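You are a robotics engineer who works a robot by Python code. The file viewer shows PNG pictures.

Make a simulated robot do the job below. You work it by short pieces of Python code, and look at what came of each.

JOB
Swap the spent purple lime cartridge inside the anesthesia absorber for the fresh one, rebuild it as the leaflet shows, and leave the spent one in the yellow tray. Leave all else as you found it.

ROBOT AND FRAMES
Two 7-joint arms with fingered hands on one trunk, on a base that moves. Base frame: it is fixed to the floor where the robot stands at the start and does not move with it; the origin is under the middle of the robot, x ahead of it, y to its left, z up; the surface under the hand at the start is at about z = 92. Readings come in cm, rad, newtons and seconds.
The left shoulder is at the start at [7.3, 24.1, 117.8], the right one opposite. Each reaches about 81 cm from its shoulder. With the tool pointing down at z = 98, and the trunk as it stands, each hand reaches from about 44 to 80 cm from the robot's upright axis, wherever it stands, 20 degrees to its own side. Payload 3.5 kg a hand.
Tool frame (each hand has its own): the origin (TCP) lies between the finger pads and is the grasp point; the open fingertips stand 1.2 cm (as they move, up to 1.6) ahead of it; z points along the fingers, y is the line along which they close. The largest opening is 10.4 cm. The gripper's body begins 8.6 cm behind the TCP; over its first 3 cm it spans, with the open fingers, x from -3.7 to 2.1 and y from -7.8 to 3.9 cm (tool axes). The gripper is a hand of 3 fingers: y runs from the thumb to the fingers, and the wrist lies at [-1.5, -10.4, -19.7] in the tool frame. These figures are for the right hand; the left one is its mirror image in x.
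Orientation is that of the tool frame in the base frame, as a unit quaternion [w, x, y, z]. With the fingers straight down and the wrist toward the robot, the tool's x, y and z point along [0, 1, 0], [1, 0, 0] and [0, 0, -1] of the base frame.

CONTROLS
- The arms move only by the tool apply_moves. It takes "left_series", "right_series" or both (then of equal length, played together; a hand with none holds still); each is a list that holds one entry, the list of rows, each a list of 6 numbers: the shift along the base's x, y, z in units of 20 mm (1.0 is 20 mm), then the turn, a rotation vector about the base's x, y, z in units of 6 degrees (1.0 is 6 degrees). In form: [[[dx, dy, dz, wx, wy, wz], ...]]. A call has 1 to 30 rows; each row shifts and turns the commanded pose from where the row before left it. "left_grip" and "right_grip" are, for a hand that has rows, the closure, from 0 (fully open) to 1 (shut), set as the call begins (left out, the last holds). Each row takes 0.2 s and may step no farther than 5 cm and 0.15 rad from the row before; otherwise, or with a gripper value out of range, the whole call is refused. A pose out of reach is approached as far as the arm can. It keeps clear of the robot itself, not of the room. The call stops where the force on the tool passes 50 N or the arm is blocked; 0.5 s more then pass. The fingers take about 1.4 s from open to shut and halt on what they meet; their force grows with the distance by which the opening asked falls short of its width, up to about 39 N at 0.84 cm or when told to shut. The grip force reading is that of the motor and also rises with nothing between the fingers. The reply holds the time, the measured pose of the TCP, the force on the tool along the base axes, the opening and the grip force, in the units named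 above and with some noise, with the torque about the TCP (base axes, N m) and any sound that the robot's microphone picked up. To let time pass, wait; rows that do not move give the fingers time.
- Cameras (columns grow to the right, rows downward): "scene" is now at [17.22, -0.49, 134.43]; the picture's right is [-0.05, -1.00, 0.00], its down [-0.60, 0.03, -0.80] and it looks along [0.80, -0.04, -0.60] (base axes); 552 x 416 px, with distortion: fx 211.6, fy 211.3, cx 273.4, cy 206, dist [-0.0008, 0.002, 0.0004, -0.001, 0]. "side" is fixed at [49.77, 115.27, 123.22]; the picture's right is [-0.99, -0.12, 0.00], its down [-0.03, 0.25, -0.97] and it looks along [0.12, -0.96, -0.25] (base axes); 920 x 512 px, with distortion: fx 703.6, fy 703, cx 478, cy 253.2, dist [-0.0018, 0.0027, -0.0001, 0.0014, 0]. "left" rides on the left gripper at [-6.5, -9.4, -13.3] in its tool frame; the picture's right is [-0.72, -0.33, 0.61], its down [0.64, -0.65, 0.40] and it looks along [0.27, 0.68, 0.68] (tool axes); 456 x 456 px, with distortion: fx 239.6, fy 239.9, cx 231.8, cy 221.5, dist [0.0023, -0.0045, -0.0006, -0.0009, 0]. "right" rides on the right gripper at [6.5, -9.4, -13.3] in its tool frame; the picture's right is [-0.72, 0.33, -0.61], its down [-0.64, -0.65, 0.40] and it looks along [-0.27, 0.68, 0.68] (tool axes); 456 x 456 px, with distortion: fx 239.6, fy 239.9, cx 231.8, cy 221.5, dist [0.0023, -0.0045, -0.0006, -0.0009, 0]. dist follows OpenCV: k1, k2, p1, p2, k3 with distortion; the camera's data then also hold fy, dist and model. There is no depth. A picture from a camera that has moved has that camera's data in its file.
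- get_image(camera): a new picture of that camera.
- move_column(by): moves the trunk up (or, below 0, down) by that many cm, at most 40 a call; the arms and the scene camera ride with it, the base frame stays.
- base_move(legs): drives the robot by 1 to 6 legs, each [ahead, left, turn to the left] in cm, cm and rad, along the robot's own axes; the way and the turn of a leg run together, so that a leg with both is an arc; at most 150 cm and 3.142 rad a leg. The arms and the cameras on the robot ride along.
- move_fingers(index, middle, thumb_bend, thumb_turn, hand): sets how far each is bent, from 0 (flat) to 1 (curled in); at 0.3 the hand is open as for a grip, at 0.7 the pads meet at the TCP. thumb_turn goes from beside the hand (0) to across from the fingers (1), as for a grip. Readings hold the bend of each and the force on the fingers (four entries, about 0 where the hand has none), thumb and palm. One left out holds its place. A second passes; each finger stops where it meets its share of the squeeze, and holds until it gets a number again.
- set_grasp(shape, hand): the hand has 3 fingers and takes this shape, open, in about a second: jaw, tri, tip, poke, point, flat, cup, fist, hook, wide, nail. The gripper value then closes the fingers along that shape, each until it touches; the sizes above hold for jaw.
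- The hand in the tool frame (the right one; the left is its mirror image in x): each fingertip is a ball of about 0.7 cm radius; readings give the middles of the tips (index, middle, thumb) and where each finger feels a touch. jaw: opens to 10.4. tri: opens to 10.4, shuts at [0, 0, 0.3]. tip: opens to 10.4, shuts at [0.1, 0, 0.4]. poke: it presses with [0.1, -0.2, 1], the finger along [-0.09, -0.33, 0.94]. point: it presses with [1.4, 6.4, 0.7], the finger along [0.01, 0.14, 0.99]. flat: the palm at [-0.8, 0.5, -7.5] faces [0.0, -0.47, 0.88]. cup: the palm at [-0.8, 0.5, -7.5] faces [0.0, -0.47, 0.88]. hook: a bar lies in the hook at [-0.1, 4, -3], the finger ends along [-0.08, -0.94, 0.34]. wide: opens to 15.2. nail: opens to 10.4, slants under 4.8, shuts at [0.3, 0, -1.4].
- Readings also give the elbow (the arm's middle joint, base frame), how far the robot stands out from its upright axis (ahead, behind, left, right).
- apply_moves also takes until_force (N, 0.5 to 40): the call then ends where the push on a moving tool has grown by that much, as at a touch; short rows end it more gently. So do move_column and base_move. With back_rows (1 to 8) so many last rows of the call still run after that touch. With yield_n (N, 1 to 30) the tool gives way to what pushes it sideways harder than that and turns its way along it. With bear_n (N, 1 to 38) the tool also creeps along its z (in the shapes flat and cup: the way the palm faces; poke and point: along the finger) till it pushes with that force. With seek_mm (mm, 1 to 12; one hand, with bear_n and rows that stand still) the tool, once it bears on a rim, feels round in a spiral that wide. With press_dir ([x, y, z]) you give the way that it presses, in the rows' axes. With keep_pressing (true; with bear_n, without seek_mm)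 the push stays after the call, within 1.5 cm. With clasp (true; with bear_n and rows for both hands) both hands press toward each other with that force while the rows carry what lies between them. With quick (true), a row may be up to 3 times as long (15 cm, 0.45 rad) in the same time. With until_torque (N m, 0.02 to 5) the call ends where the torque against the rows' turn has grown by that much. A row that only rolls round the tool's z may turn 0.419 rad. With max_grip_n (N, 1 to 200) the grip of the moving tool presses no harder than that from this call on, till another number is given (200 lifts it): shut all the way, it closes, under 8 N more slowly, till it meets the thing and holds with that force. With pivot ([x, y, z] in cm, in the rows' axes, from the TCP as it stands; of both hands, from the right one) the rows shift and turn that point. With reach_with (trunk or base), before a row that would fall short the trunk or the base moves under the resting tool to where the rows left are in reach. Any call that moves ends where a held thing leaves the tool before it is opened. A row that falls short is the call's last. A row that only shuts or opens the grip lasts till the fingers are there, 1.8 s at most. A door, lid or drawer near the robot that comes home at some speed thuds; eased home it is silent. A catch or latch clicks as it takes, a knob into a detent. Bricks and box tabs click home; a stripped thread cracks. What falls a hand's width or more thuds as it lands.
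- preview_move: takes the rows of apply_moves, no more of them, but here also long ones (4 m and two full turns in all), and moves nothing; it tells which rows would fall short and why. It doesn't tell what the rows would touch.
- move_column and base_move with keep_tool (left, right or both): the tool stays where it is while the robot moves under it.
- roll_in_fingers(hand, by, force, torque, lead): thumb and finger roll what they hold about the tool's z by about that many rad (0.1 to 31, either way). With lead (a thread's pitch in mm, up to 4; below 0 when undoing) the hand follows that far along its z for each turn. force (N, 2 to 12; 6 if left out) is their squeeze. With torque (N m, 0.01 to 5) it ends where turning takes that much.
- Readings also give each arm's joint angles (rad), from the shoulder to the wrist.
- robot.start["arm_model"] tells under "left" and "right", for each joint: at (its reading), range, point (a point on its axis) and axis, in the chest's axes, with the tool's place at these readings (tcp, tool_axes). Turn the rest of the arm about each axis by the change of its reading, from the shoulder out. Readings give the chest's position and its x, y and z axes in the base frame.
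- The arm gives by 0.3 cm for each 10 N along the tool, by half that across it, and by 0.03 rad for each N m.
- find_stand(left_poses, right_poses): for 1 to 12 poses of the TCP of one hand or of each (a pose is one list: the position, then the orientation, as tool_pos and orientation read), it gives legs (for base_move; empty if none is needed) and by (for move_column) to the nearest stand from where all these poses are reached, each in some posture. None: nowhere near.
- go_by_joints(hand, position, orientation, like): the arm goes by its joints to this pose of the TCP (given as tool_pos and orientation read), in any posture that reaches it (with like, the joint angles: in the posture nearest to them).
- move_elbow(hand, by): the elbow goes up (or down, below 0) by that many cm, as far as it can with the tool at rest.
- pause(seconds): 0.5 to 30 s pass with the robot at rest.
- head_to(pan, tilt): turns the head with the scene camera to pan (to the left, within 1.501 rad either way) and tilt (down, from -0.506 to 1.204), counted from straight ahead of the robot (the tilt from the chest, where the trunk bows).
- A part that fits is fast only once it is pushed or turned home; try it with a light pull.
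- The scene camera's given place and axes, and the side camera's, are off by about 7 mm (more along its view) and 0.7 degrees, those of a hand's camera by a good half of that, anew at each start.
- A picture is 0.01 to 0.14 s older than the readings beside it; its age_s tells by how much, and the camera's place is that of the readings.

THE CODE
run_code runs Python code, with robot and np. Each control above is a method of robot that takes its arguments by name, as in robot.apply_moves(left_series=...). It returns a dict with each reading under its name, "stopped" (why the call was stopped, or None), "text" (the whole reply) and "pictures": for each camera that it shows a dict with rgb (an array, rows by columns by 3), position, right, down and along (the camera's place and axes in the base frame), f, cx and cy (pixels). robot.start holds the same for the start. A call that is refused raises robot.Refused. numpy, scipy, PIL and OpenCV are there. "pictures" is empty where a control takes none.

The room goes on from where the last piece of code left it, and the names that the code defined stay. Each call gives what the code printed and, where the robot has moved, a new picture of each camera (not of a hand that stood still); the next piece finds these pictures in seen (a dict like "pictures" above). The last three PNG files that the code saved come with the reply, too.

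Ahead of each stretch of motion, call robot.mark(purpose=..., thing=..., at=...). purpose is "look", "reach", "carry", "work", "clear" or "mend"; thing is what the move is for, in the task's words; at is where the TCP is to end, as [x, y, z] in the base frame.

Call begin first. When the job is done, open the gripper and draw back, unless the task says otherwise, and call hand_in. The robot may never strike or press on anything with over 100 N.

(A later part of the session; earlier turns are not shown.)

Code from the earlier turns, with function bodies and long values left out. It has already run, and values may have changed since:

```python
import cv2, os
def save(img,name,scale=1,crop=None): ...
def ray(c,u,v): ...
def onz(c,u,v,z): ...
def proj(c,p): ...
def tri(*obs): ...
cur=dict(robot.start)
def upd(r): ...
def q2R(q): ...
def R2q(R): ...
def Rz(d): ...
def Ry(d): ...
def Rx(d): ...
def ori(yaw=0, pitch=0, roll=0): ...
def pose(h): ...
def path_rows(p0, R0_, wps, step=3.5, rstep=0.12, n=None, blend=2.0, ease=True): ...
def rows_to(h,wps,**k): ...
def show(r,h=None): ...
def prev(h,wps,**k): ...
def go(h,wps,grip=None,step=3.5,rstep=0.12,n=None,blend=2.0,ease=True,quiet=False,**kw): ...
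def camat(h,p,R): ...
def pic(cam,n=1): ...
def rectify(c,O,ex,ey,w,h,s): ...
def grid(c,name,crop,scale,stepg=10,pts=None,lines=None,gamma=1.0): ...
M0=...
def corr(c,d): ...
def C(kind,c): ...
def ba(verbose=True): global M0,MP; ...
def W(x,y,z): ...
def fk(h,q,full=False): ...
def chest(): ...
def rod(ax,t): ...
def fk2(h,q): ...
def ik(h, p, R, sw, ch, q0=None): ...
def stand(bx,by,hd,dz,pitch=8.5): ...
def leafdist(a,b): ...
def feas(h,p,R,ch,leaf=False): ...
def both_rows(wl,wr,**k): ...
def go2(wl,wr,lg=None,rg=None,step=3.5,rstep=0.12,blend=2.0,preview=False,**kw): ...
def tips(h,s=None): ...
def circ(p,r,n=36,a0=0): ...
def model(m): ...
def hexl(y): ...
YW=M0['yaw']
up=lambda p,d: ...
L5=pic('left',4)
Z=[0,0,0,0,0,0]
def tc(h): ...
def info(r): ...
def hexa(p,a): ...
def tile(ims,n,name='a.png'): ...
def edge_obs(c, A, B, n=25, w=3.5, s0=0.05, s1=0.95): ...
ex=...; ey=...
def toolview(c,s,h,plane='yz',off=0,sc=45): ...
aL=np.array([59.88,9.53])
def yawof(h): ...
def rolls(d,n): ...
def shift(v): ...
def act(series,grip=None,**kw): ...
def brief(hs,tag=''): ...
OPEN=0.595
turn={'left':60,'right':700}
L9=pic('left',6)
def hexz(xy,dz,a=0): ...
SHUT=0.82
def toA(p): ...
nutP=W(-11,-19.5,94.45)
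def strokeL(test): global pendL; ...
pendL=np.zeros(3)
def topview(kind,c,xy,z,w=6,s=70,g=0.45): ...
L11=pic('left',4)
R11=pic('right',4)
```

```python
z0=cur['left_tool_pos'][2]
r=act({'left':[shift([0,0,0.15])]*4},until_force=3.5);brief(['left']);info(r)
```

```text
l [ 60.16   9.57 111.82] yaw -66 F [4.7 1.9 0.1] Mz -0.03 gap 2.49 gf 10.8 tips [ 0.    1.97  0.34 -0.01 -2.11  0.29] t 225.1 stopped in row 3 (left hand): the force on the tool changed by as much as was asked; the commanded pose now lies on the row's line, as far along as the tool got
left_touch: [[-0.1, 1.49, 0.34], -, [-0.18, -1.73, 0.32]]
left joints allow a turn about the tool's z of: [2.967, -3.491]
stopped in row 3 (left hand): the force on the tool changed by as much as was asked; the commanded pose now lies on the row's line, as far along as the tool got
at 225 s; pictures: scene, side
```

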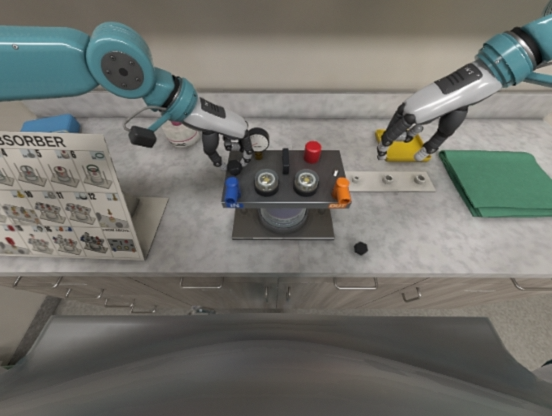

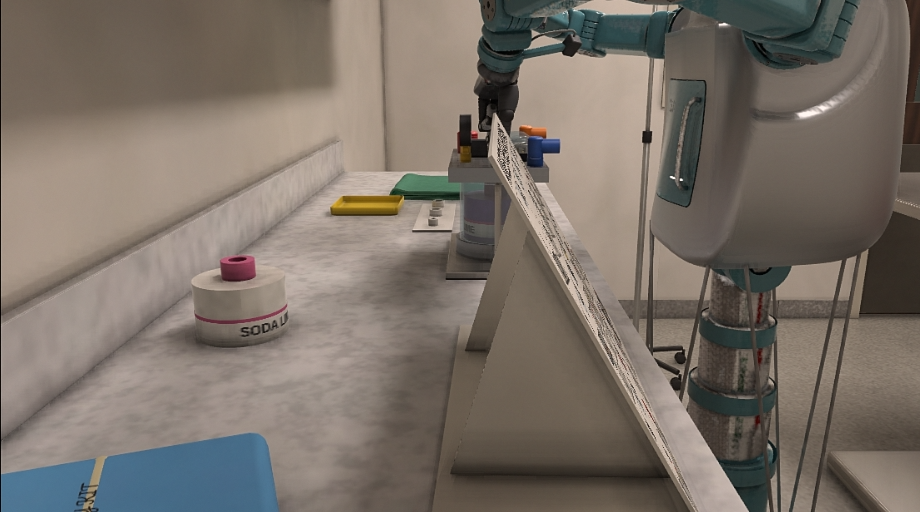

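```python
pendL=np.array([0.08,0.04,0.05])
for i in range(6):
    act({'left':[Z,shift(-pendL+[0,0,0.033])]+rolls(-146-yawof('left'),5)},OPEN)
    if cur['stopped'] or np.abs(cur['left_force']).max()>3: brief(['left'],'back!');break
    pendL=np.array([0.14,0.1,0.0])
    act({'left':[Z]+rolls(80,6)+[shift(pendL)]},SHUT,max_grip_n=11);turn['left']+=80;brief(['left'],str(turn['left']))
    relL=dict(cur)
    r=act({'left':[shift([0,0,0.2])]*5},until_force=4);brief(['left'],'pull')
    if not r['stopped']: break
    pendL[2]=cur['left_tool_pos'][2]-relL['left_tool_pos'][2]
```

```text
1440 l [ 60.13   9.5  112.03] yaw -66 F [0.4 1.1 0.6] Mz -0.01 gap 2.62 gf 11.1 tips [ 0.    1.96  0.36  0.1  -2.18  0.22] t 230.9 
pull l [ 60.05   9.56 112.07] yaw -66 F [ 0.5  0.2 -1.2] Mz -0.03 gap 2.53 gf 10.9 tips [ 0.    1.96  0.36  0.03 -2.11  0.29] t 232.1 stopped in row 4 (left hand): the force on the tool changed by as much as was asked; the commanded pose now lies on the row's line, as far along as the tool got
1520 l [ 60.03   9.72 112.13] yaw -66 F [0.7 1.1 1.4] Mz -0.05 gap 2.59 gf 11.1 tips [ 0.02  1.97  0.45 -0.05 -2.14  0.32] t 237.5 
pull l [ 59.89   9.47 113.05] yaw -66 F [-0.6  0.7 -0.3] Mz 0.03 gap 2.83 gf 5.0 tips [ 0.02  1.89  0.37 -0.1  -2.18  0.27] t 238.8
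at 239 s; pictures: scene, left, side
```

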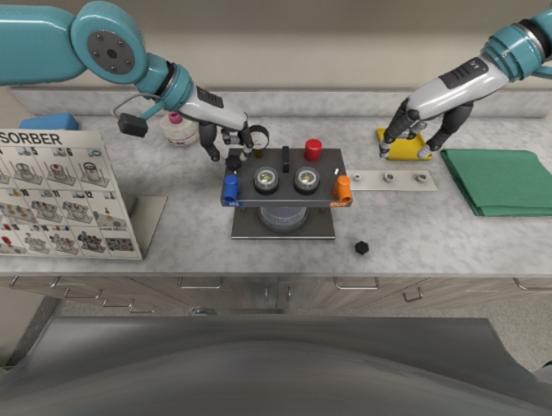

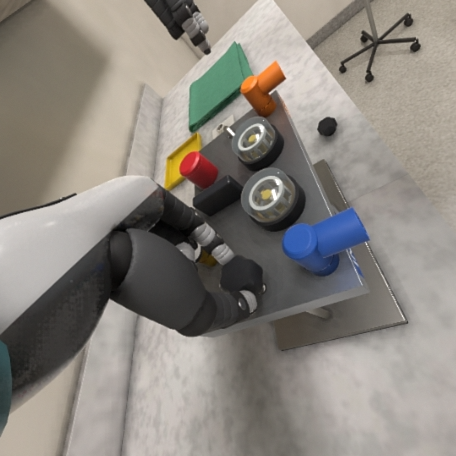

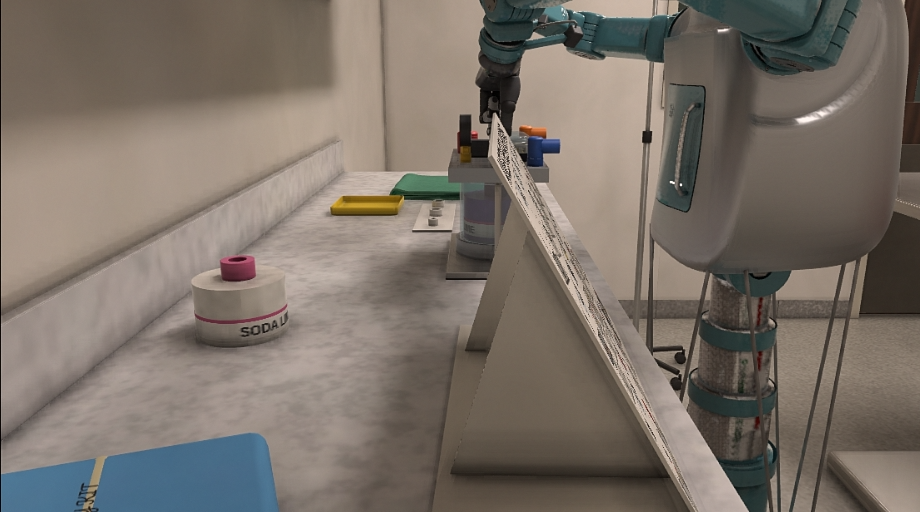

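```python
robot.mark(purpose='carry',thing='left nut',at=W(-3,20,119).tolist())
p,_=pose('left')
r=go('left',[(up(p,4),None),(W(-3,20,119),ori(-75))],step=2.0,blend=2,max_grip_n=12)
hP=W(1.0,0,110.7);oH=ori(YW+90)
robot.mark(purpose='reach',thing='handle of the absorber head',at=hP.tolist())
upd(robot.set_grasp(shape='jaw',hand='right'))
wp=[(W(0.5,-6,118.5),oH),(up(hP,6.5),oH)]
r=go('right',wp,grip=0.68,step=2.5,blend=3);print(cur['right_fingertips'],up(hP,6.5))
R12=pic('right',4);L12=pic('left',4);cur12=dict(cur)
T=tips('right')
grid(C('right',R12),'a.png',(90,110,330,390),4,pts=np.vstack([list(MP.values()),T]),gamma=0.55);grid(C('left',L12),'b.png',(170,50,400,330),4,pts=np.vstack([list(MP.values()),T]),gamma=0.55)
```

```text
left pos [56.05, 18.42, 119.05] z [ 0.   -0.01 -1.  ] y [ 0.26 -0.96  0.01] F [-0.3, 0.1, -1.1] M [0.01, 0.0, 0.03] gap 2.57 gf 5.5 ff [4.4, 0.1, 0.1, 0.0, 4.5, 0.0] q [ 1.95  1.06 -1.64  2.    2.11 -1.11 -0.53] elbow [33.89, 47.61, 135.05]
t 241.0 stopped None []
right pos [62.34, -0.75, 117.17] z [ 0.  0. -1.] y [-0.13  0.99 -0.  ] F [0.5, 0.1, -0.3] M [0.0, 0.0, -0.01] gap 3.37 gf 0.1 ff [0.0, 0.0, 0.1, 0.0, 0.0, 0.0] q [ 1.72  0.55 -1.45  1.73  1.92 -1.12 -0.43] elbow [55.58, -36.7, 132.45]
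t 244.4 stopped None []
[[0.62, 2.41, 0.4], [-1.11, 2.42, 0.46], [0.01, -2.51, 0.26]] [ 62.3   -0.93 117.2 ]
at 244 s; pictures: scene, right, left, side, a.png, b.png
```

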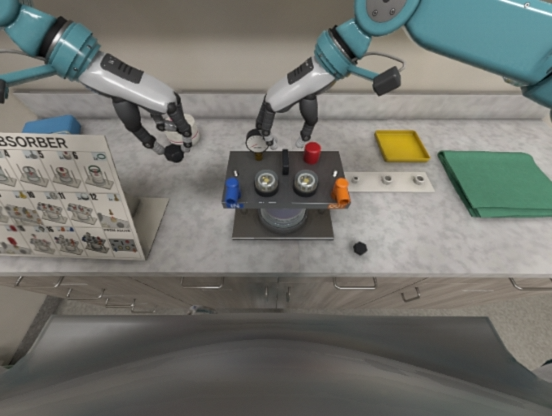

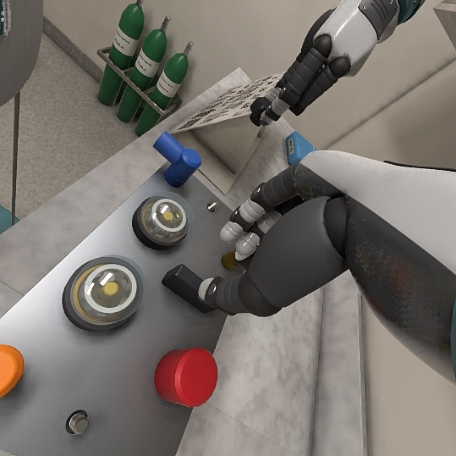

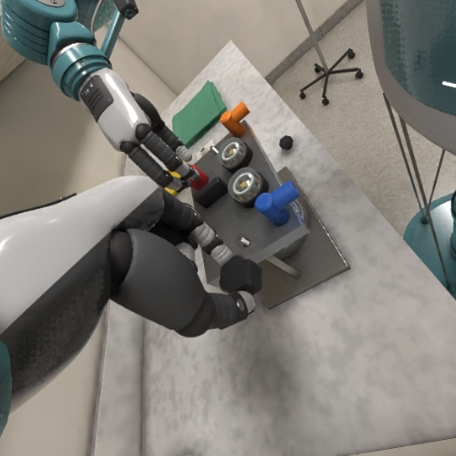

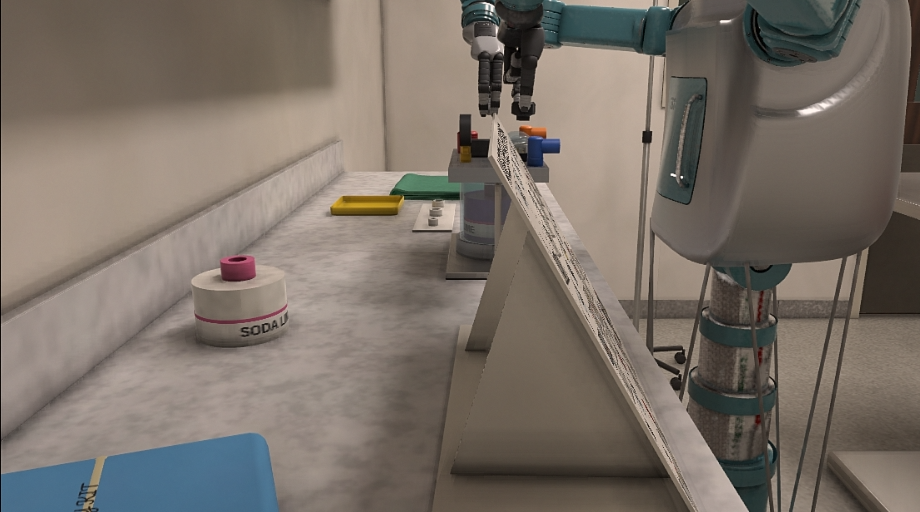

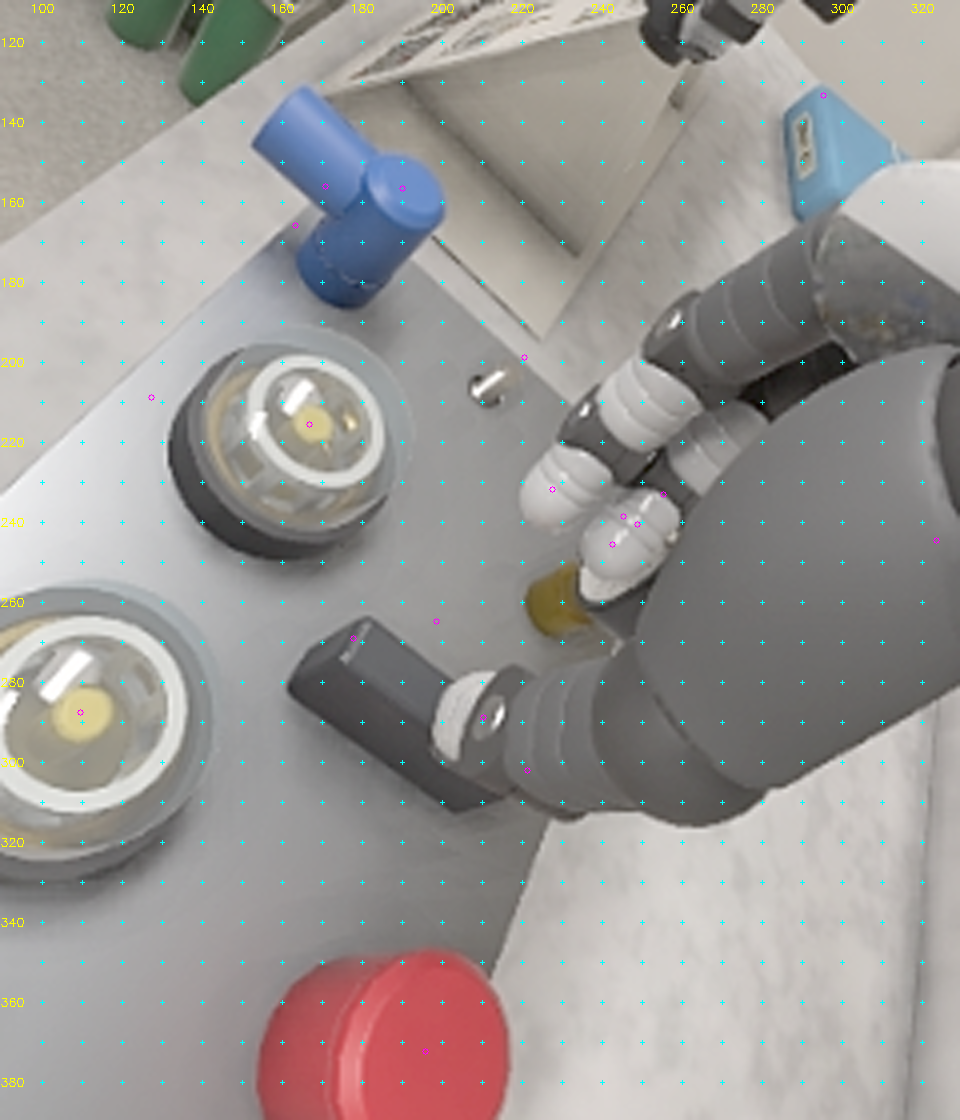

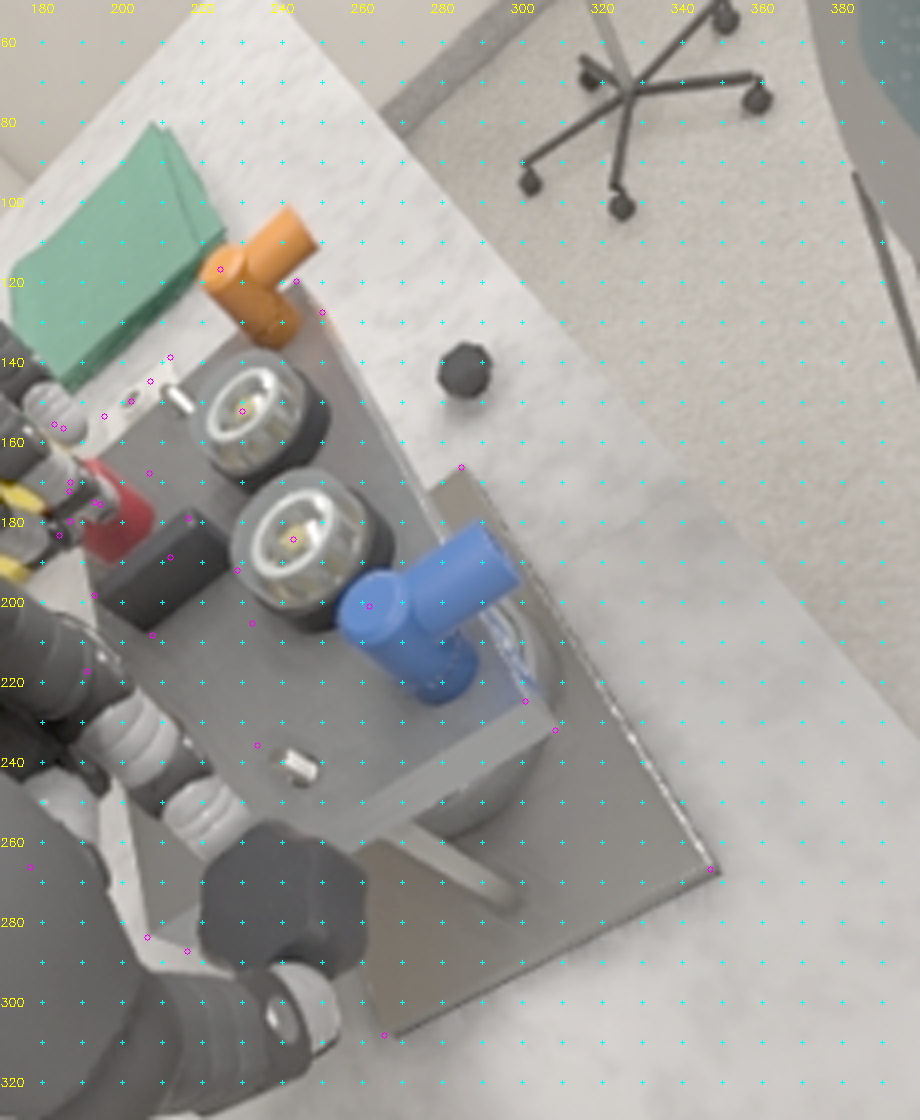

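```python
rows=rows_to('right',[(hP,oH)],step=1.2)
r=upd(robot.apply_moves(right_series=[rows],left_series=[[Z]*len(rows)],left_grip=1.0,max_grip_n=11,until_force=5));show(r);info(r)
print(hP)
R13=pic('right',4);L13=pic('left',4);S13=pic('scene',4);D13=pic('side',3);cur13=dict(cur)
T=tips('right')
tile([grid(C('right',R13),'t.png',(160,190,300,330),5,0,pts=np.vstack([list(MP.values()),T]),gamma=0.55),grid(C('side',D13),'t.png',(450,95,520,165),10,0,pts=T,gamma=0.6)],2)
```

```text
left pos [56.08, 18.4, 119.05] z [-0. -0. -1.] y [ 0.26 -0.96  0.  ] F [-0.9, 0.2, -0.1] M [-0.04, 0.01, 0.04] gap 2.87 gf 4.9 ff [4.5, 0.0, 0.0, 0.1, 4.6, 0.0] q [ 1.95  1.06 -1.64  2.    2.11 -1.11 -0.53] elbow [34.0, 47.23, 134.45]
right pos [62.22, -1.05, 110.88] z [ 0.  0. -1.] y [-0.13  0.99  0.  ] F [0.2, 0.9, 0.1] M [-0.01, 0.02, -0.03] gap 3.37 gf 0.0 ff [0.0, 0.0, 0.0, 0.1, 0.1, 0.1] q [ 1.61  0.58 -1.52  1.76  1.83 -1.02 -0.46] elbow [55.36, -37.37, 129.5]
t 247.3 stopped None []
left_touch: [[-0.06, 1.52, 0.37], -, [-0.13, -1.65, 0.33]]
left joints allow a turn about the tool's z of: [2.793, -3.665]
right joints allow a turn about the tool's z of: [3.665, -2.618]
[ 62.3   -0.93 110.7 ]
Traceback (most recent call last):
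  File "code43", line 7, in <module>
    tile([grid(C('right',R13),'t.png',(160,190,300,330),5,0,pts=np.vstack([list(MP.values()),T]),gamma=0.55),grid(C('side',D13),'t.png',(450,95,520,165),10,0,pts=T,gamma=0.6)],2)
          ~~~~^^^^^^^^^^^^^^^^^^^^^^^^^^^^^^^^^^^^^^^^^^^^^^^^^^^^^^^^^^^^^^^^^^^^^^^^^^^^^^^^^^^^^^^^^^^^^^
  File "code8", line 16, in grid
    for p in np.atleast_2d(proj(c,pts)): cv2.circle(a,f(*p),3,(255,0,255),1)
                                         ~~~~~~~~~~^^^^^^^^^^^^^^^^^^^^^^^^^
cv2.error: OpenCV(4.12.0) :-1: error: (-5:Bad argument) in function 'circle'
> Overload resolution failed:
>  - Can't parse 'center'. Sequence item with index 0 has a wrong type
>  - Can't parse 'center'. Sequence item with index 0 has a wrong type
at 247 s; pictures: scene, right, side
```

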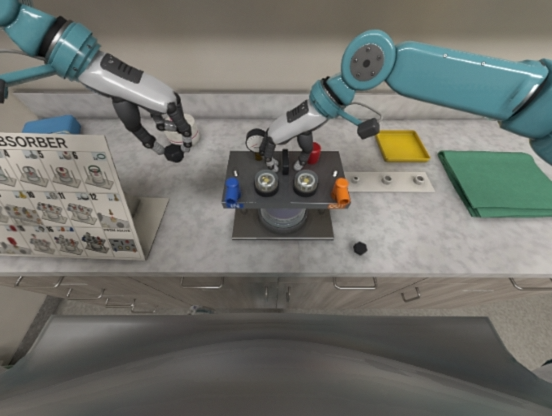

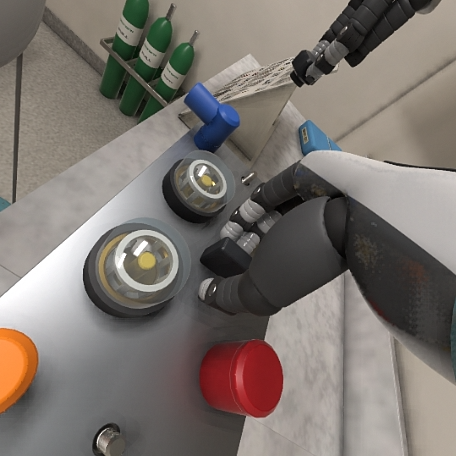

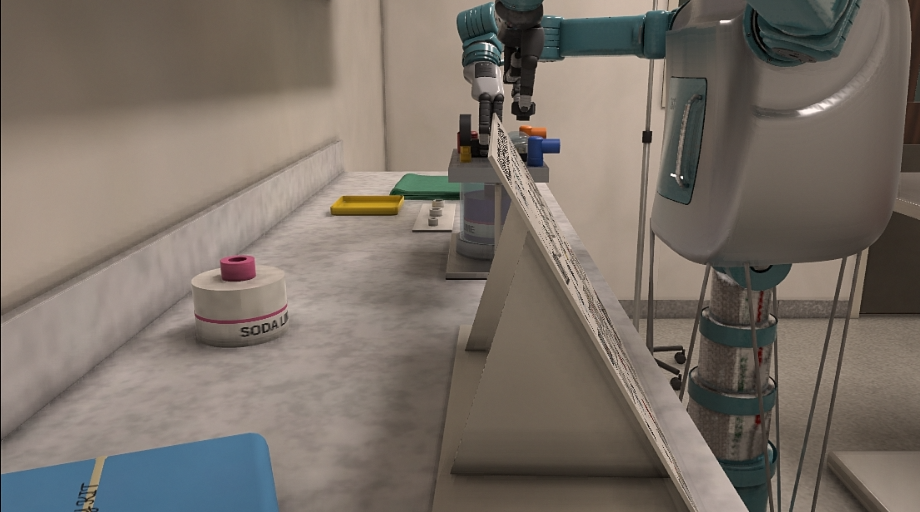

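```python
_grid=grid
def grid(c,name,crop,scale,stepg=10,pts=None,lines=None,gamma=1.0):
    if pts is not None:
        pts=np.atleast_2d(pts);pts=pts[(pts-c['position'])@c['along']>4];q=np.atleast_2d(proj(c,pts));pts=pts[np.abs(q).max(1)<2000]
    return _grid(c,name,crop,scale,stepg,pts,lines,gamma)
robot.mark(purpose='carry',thing='absorber head',at=up(hP,1.2).tolist())
r=act({'right':[shift([0.05,0.08,-0.15])]});r=act({'right':[Z]},1.0,max_grip_n=200);show(r,'right');info(r);print(cur['right_fingertips'])
gripH=dict(cur);R14=pic('right',4);L14=pic('left',4);S14=pic('scene',4)
if cur['right_grip_force']>20:
    r=act({'right':[shift([0,0,0.25])]*5},until_force=25);show(r,'right');info(r);print(cur['right_fingertips'])
R15=pic('right',4);L15=pic('left',4);S15=pic('scene',4);D15=pic('side',3)
tile([grid(R14,'t.png',(160,190,300,330),5,0,gamma=0.55),grid(R15,'t.png',(160,190,300,330),5,0,gamma=0.55),grid(D13,'t.png',(430,95,570,235),5,0,gamma=0.6),grid(D15,'t.png',(430,95,570,235),5,0,gamma=0.6)],2)
```

```text
right pos [62.32, -0.99, 110.68] z [ 0.  0. -1.] y [-0.13  0.99  0.  ] F [-0.1, -0.2, 0.5] M [0.08, 0.02, -0.04] gap 0.79 gf 38.9 ff [23.5, 12.2, 0.0, 0.1, 36.7, 0.0] q [ 1.61  0.57 -1.52  1.76  1.82 -1.02 -0.46] elbow [55.72, -37.31, 129.14]
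t 249.4 stopped stopped in row 1 (left hand): the held thing left the tool; the commanded pose is now the measured one [('heard', 'thud')]
right_touch: [[0.57, 0.66, 0.4], [-1.08, 0.72, 0.35], [-0.01, -0.68, 0.19]]
right joints allow a turn about the tool's z of: [3.665, -2.618]
heard: thud
stopped in row 1 (left hand): the held thing left the tool; the commanded pose is now the measured one
[[0.61, 1.08, 0.41], [-1.07, 1.11, 0.37], [-0.04, -1.12, 0.16]]
right pos [62.38, -0.87, 111.7] z [ 0.    0.01 -1.  ] y [-0.13  0.99  0.01] F [1.1, 3.2, -5.7] M [0.21, 0.04, -0.06] gap 0.38 gf 39.3 ff [23.9, 11.8, 0.0, 0.0, 32.9, 0.0] q [ 1.62  0.57 -1.5   1.76  1.84 -1.03 -0.45] elbow [55.47, -37.33, 129.48]
t 251.2 stopped None []
right_touch: [[0.55, 0.56, 0.39], [-0.72, 0.59, 0.81], [-0.01, -0.8, 0.11]]
right joints allow a turn about the tool's z of: [3.665, -2.443]
[[0.51, 0.69, 0.45], [-1.02, 0.94, 0.45], [0.02, -0.91, 0.1]]
at 251 s; pictures: scene, right, left, side, a.png
```

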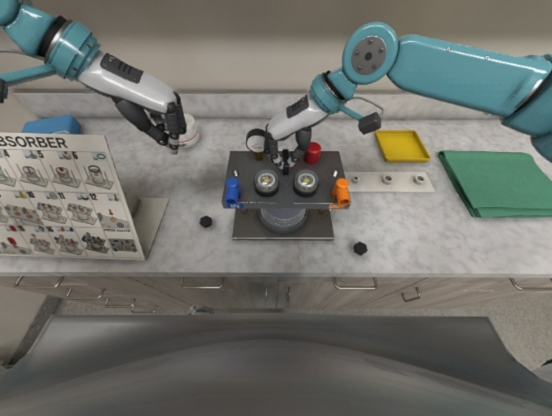

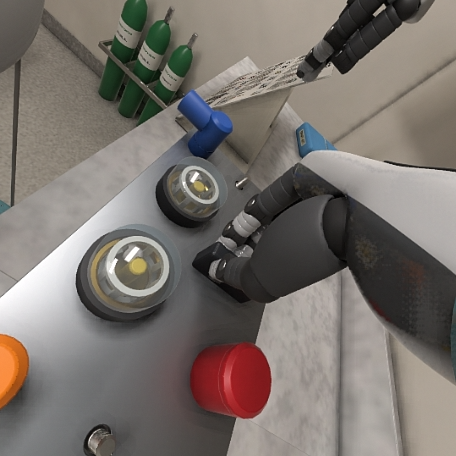

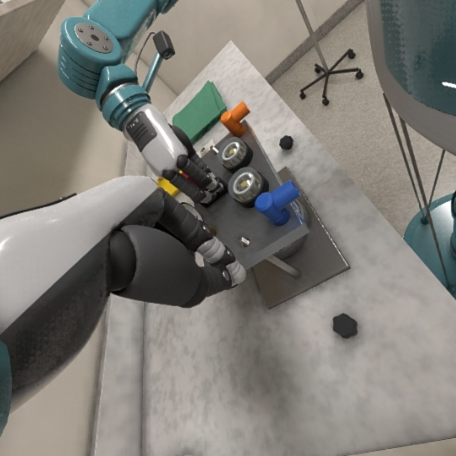

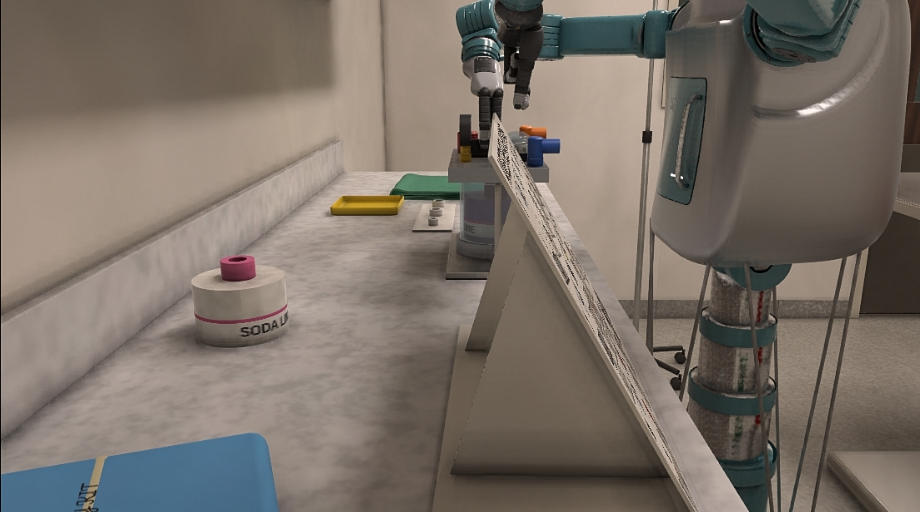

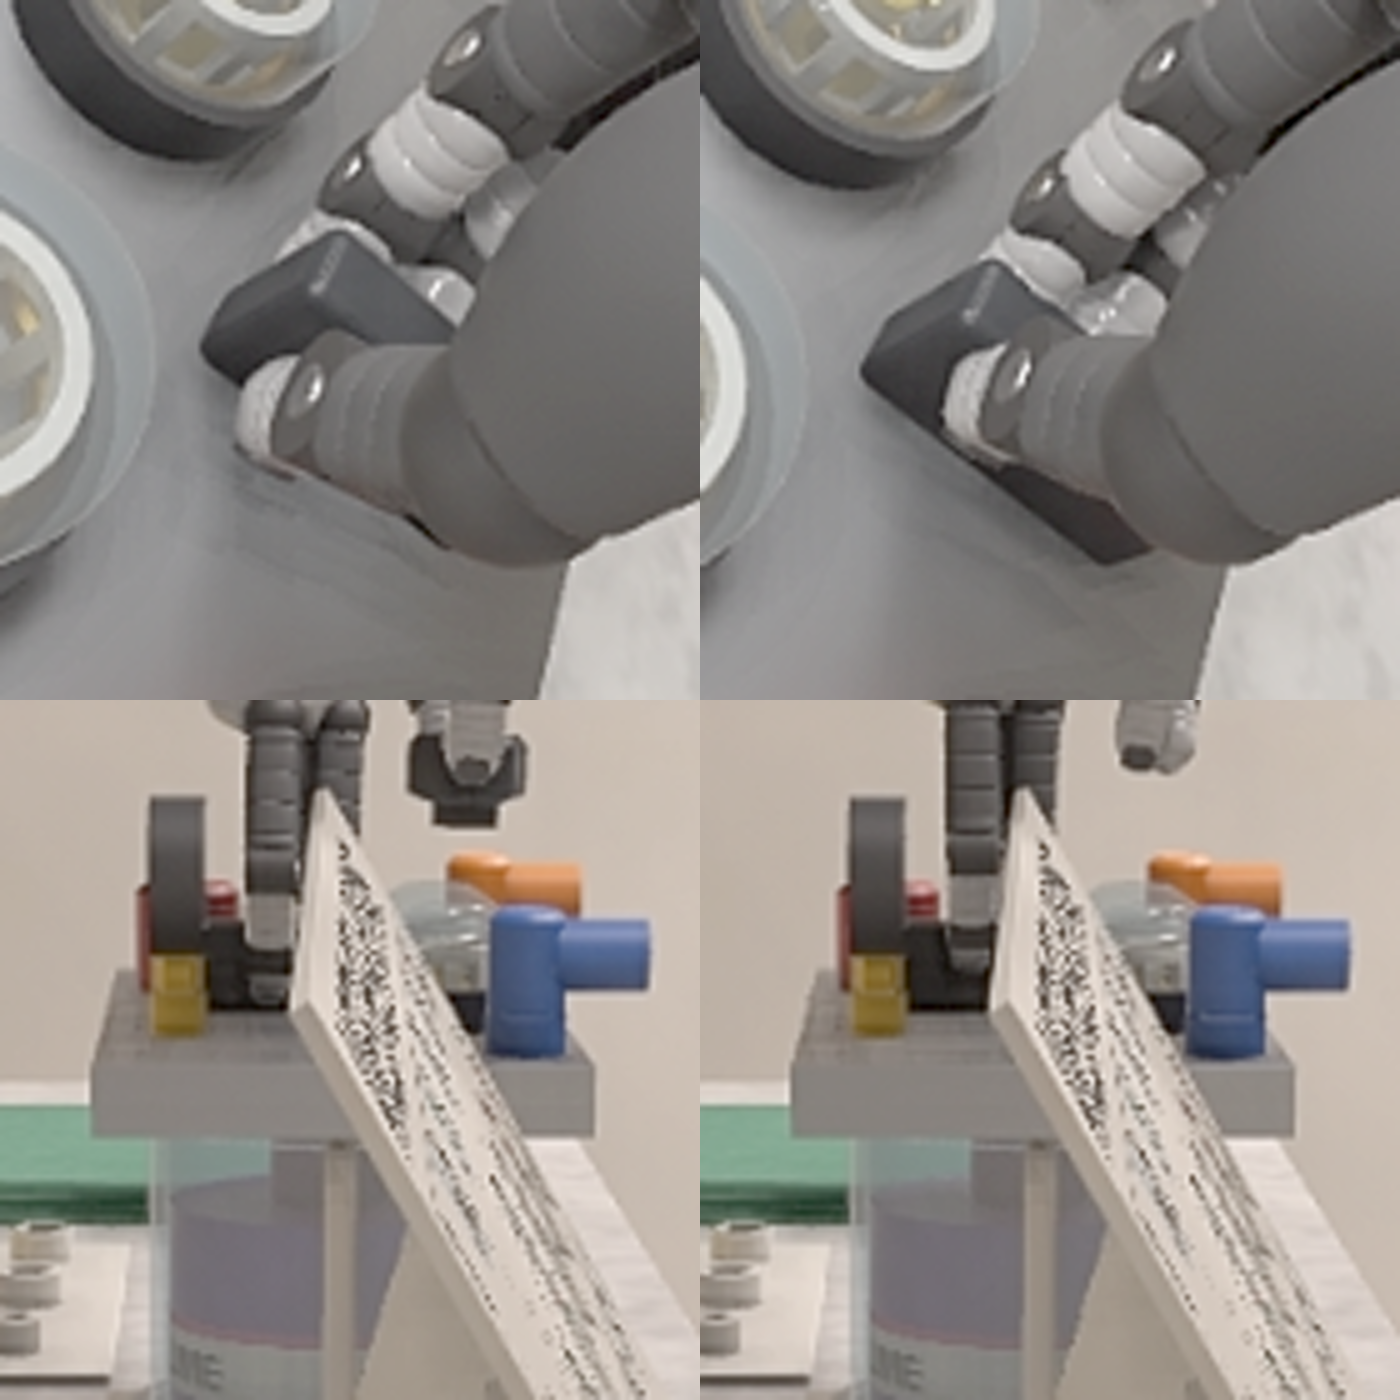

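```python
print(r['text'])
T=tips('right')
tile([grid(C('scene',S14),'t.png',(260,125,320,185),11,0,pts=tips('right',gripH),gamma=0.55),grid(C('scene',S15),'t.png',(260,125,320,185),11,0,pts=T,gamma=0.55),grid(C('left',L14),'t.png',(175,155,235,215),11,0,pts=tips('right',gripH),gamma=0.55),grid(C('left',L15),'t.png',(175,155,235,215),11,0,pts=T,gamma=0.55)],2)
tile([grid(C('left',L15),'t.png',(320,300,370,350),10,0,gamma=0.45),grid(C('scene',S15),'t.png',(194,209,219,234),20,0,gamma=0.45),grid(C('scene',S15),'t.png',(348,236,373,261),20,0,gamma=0.45)],3,'b.png')
print(toA(tri((C('left',L15),344.5,325),(C('scene',S15),206,221.5))[0]))
```

```text
clock: 251.2
left_tool_pos: [56.1, 18.44, 119.05]
left_orientation: [0.003, 0.991, 0.133, -0.001]
left_force: [0.2, -0.7, 0.7]
left_moment: [0.01, -0.02, 0.0]
left_finger_gap: 0.01
left_grip_force: 11.1
left_shape: tip
left_bend: [0.72, 1.0, 0.7, 1.0]
left_finger forces: [0.0, 0.0, 0.0, 0.0, 0.1, 0.0]
left_fingertips: [[-0.35, 0.02, 0.36], [0.95, -0.37, -5.66], [0.36, 0.13, 0.1]]
left_joint angles: [1.95, 1.056, -1.642, 2.004, 2.112, -1.115, -0.531]
left_elbow: [34.0, 47.23, 134.45]
right_tool_pos: [62.38, -0.87, 111.7]
right_orientation: [0.001, -0.066, 0.998, 0.003]
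right_force: [1.1, 3.2, -5.7]
right_moment: [0.21, 0.04, -0.06]
right_finger_gap: 0.38
right_grip_force: 39.3
right_shape: jaw
right_bend: [0.7, 0.69, 0.67, 1.0]
right_finger forces: [23.9, 11.8, 0.0, 0.0, 32.9, 0.0]
right_fingertips: [[0.51, 0.69, 0.45], [-1.02, 0.94, 0.45], [0.02, -0.91, 0.1]]
right_touch: [[0.55, 0.56, 0.39], [-0.72, 0.59, 0.81], [-0.01, -0.8, 0.11]]
right_joint angles: [1.623, 0.572, -1.503, 1.759, 1.838, -1.031, -0.452]
right_elbow: [55.47, -37.33, 129.48]
right joints allow a turn about the tool's z of: [3.665, -2.443]
trunk travel left (down, up): [-39.3, 36.1]
robot x, y, heading: [19.37, -4.01, 0.128]
stands out: [49.2, 24.0, 55.5, 44.2]
chest position: [21.94, -3.43, 129.87]
chest axes: [[0.9894, 0.1292, -0.0656], [-0.1295, 0.9916, -0.0003], [0.065, 0.0087, 0.9978]]
head pan, tilt: [0.0, 1.002]
[-3.4  20.77 93.67]
at 251 s; pictures: a.png, b.png
```

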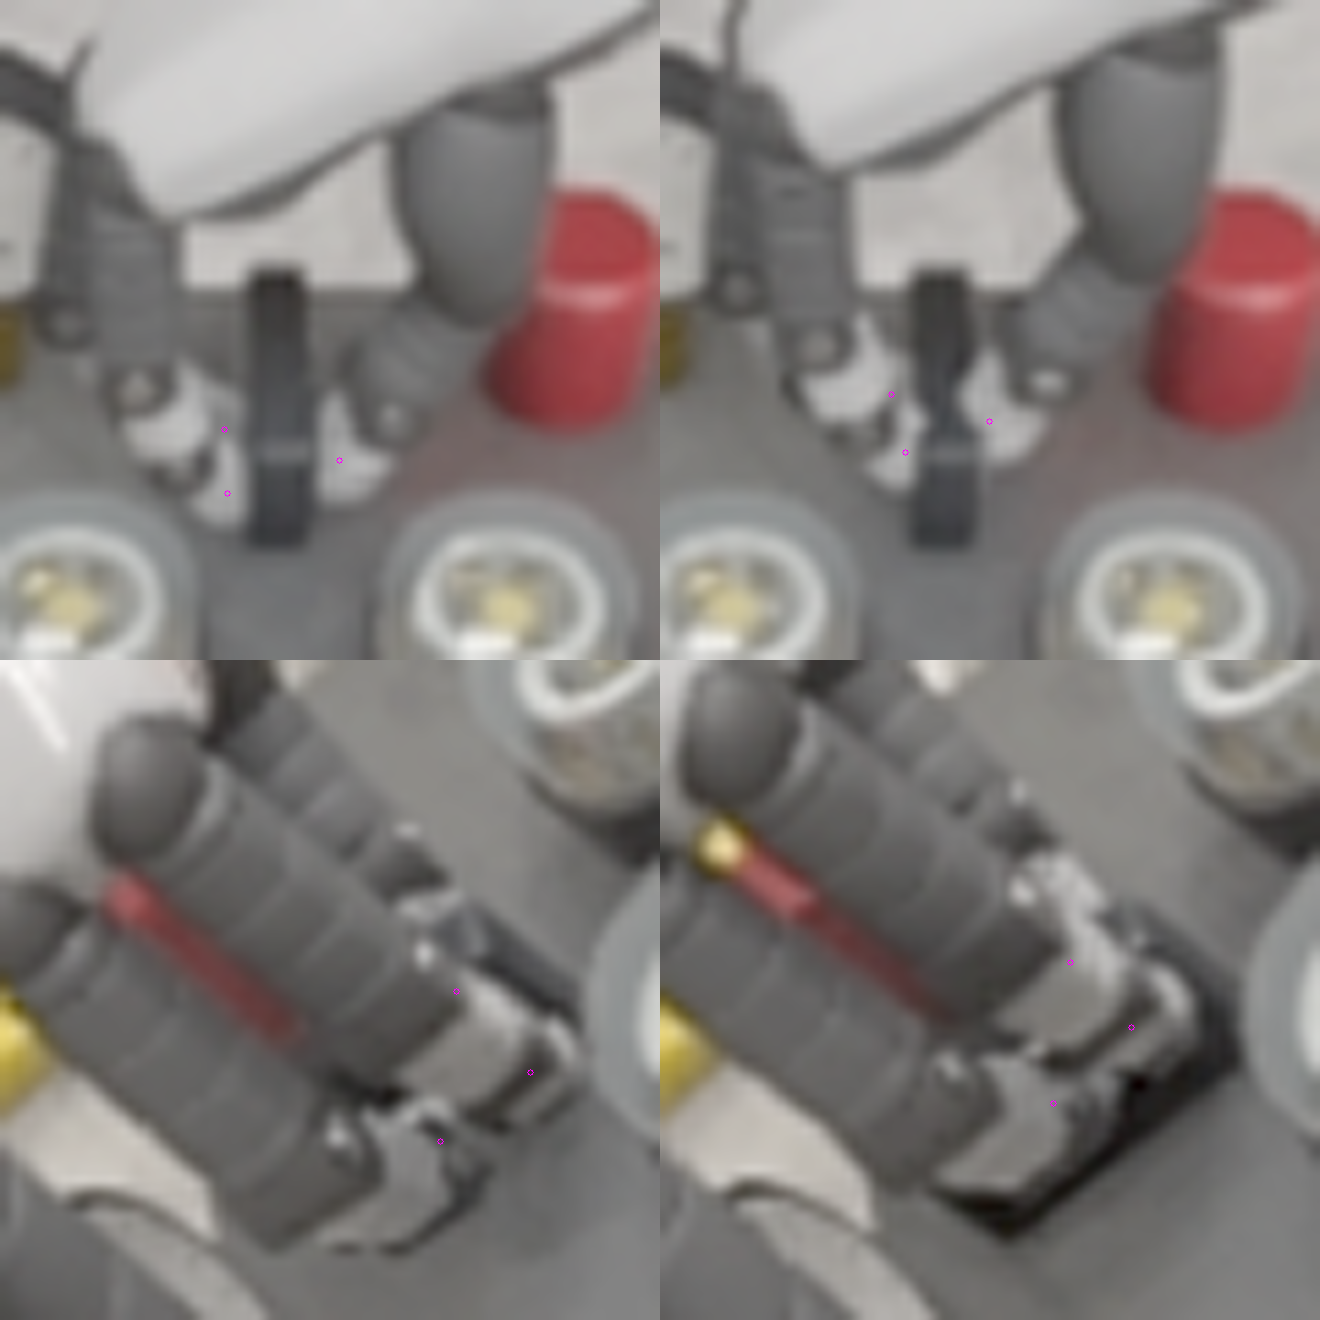

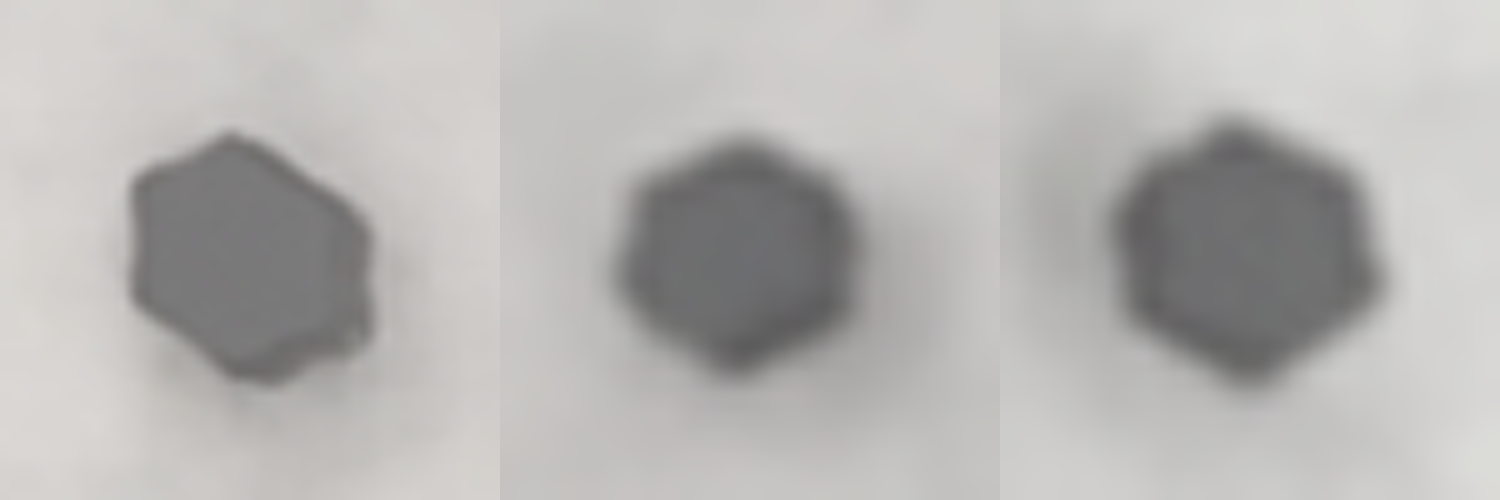

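```python
for i in range(2):
    r=upd(robot.pause(seconds=0.6));print(r['clock'],r['right_tool_pos'],r['right_mean force'],r['right_moment'],r['right_finger_gap'],r['right_finger forces'],r['right_fingertips'],r.get('right_touch'))
```

```text
251.8 [62.38, -0.87, 111.7] [0.66, 2.68, -6.58] [0.16, 0.04, -0.02] 0.38 [23.8, 11.8, 0.0, 0.0, 32.9, 0.1] [[0.51, 0.69, 0.45], [-1.02, 0.94, 0.45], [0.02, -0.91, 0.1]] [[0.61, 0.59, 0.37], [-0.87, 0.61, 0.74], [-0.02, -0.76, 0.1]]
252.4 [62.22, -0.97, 112.01] [0.07, 1.67, -1.84] [0.18, 0.05, 0.14] 0.2 [22.9, 15.1, 0.1, 0.1, 36.5, 0.1] [[0.51, 0.69, 0.45], [-1.58, 0.9, 0.35], [-0.03, -0.79, 0.16]] [[0.58, 0.7, 0.45], [-1.9, 0.6, 1.04], [0.0, -0.68, 0.25]]
at 252 s; pictures: scene, right, side
```

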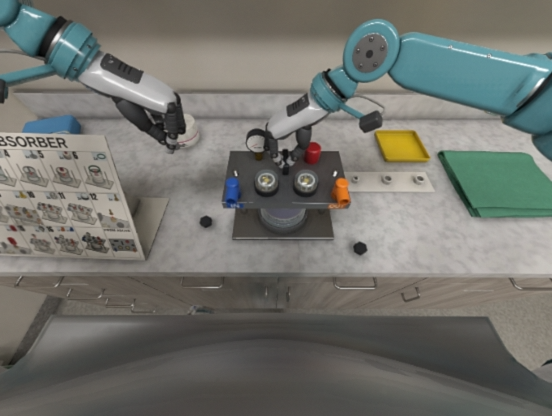

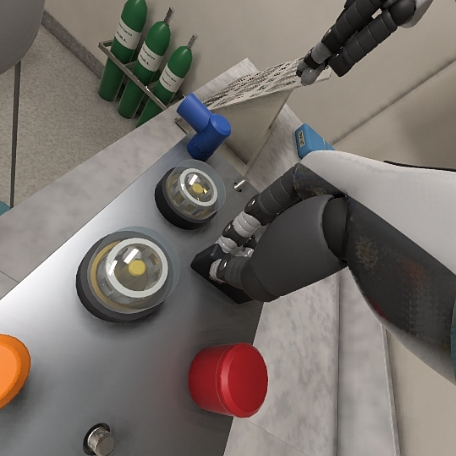

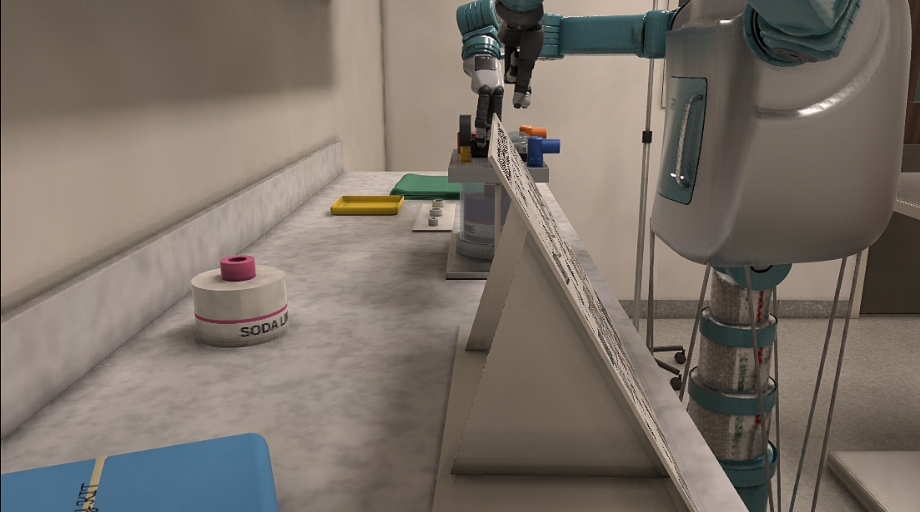

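```python
def line(tag=''):
    print(tag,cur['clock'],cur['right_tool_pos'],'F',cur.get('right_mean force') or '',cur['right_force'],'M',cur['right_moment'],'gap',cur['right_finger_gap'],'gf',cur['right_grip_force'],cur['right_finger forces'],cur['right_fingertips'],cur.get('right_touch'),cur['stopped'] or '')
def upd(r):
    for k in [k for k in cur if k.endswith('touch') or k.endswith('mean force') or k=='heard']: del cur[k]
    for k,v in r.items():
        if k!='pictures': cur[k]=v
    if 'heard' in r: print('HEARD',r['heard'])
    return r
robot.mark(purpose='mend',thing='handle of the absorber head',at=W(1.2,0,110.55).tolist())
act({'right':[Z]},0.72);line('open')
go('right',[(W(1.2,0,110.55),oH)],step=0.6,quiet=True,until_force=5);line('down')
act({'right':[Z]},1.0,max_grip_n=20);line('shut')
upd(robot.pause(seconds=0.5));line('wait')
z0=cur['right_tool_pos'][2]
for i in range(4):
    act({'right':[shift([0,0,0.15])]});line('+%.2f'%(0.15*(i+1)))
    if cur['right_tool_pos'][2]-z0>0.45: break
```

```text
open 253.9 [62.27, -1.06, 111.91] F [-0.23, 0.67, 0.6] [-0.4, 0.0, 0.2] M [0.0, 0.0, 0.0] gap 2.98 gf 0.1 [0.1, 0.0, 0.1, 0.0, 0.0, 0.0] [[0.58, 2.16, 0.41], [-1.14, 2.17, 0.46], [-0.11, -2.29, 0.29]] None 
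down 255.1 [62.52, -0.85, 110.67] F  [-0.3, 0.3, 0.1] M [-0.01, 0.0, 0.01] gap 3.07 gf 0.1 [0.1, 0.0, 0.1, 0.0, 0.0, 0.1] [[0.58, 2.16, 0.41], [-1.14, 2.17, 0.46], [-0.11, -2.29, 0.29]] None 
shut 256.6 [62.52, -0.73, 110.72] F [-0.11, 0.3, 0.42] [-0.5, 1.7, 0.2] M [0.0, -0.02, -0.02] gap 0.9 gf 14.4 [2.5, 0.2, 0.1, 0.0, 0.9, 0.0] [[0.57, 0.96, 0.51], [-1.08, 1.15, 0.4], [0.08, -1.65, 0.32]] [[0.61, 0.43, 0.52], None, [0.04, -1.0, 0.32]] 
wait 257.1 [62.56, -0.95, 110.56] F [0.99, 1.36, 0.17] [2.2, 1.4, 0.0] M [0.02, -0.05, -0.09] gap 0.94 gf 20.0 [12.9, 6.2, 0.0, 0.1, 18.3, 0.1] [[0.95, 0.84, 0.35], [-0.99, 1.02, 0.26], [0.06, -1.49, 0.34]] [[0.9, 0.55, 0.38], [-0.99, 0.49, 0.29], [0.08, -0.84, 0.34]] 
+0.15 257.5 [62.46, -0.87, 110.53] F  [-2.2, -0.3, -0.5] M [0.02, 0.0, 0.02] gap 0.92 gf 19.6 [11.0, 6.9, 0.1, 0.0, 17.6, 0.1] [[0.51, 0.88, 0.37], [-0.99, 1.02, 0.26], [-0.02, -1.4, 0.34]] [[0.45, 0.51, 0.38], [-1.01, 0.57, 0.35], [0.07, -0.92, 0.25]] 
+0.30 258.4 [62.49, -0.86, 110.58] F  [-2.6, 0.5, -5.7] M [0.02, -0.04, 0.05] gap 0.91 gf 19.7 [10.8, 6.5, 0.1, 0.1, 16.6, 0.1] [[0.51, 0.88, 0.37], [-0.99, 1.02, 0.26], [-0.02, -1.4, 0.34]] [[0.48, 0.48, 0.38], [-1.02, 0.43, 0.25], [0.0, -0.83, 0.26]] 
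+0.45 258.8 [62.45, -0.82, 110.62] F  [-2.5, 0.4, -7.5] M [0.03, -0.01, 0.0] gap 0.88 gf 20.0 [10.6, 6.3, 0.0, 0.1, 16.3, 0.1] [[0.51, 0.88, 0.37], [-0.98, 1.05, 0.32], [-0.02, -1.4, 0.34]] [[0.57, 0.54, 0.39], [-0.98, 0.51, 0.47], [0.03, -0.86, 0.29]] 
+0.60 259.2 [62.61, -0.83, 111.18] F  [0.9, 0.9, -4.2] M [0.09, -0.04, 0.03] gap 0.82 gf 19.3 [9.5, 5.3, 0.1, 0.1, 14.1, 0.1] [[0.47, 0.64, 0.28], [-1.01, 0.79, 0.32], [0.12, -1.04, 0.21]] [[0.57, 0.54, 0.37], [-1.19, 0.5, 0.9], [0.13, -0.91, 0.22]]
at 259 s; pictures: scene, right, side
```

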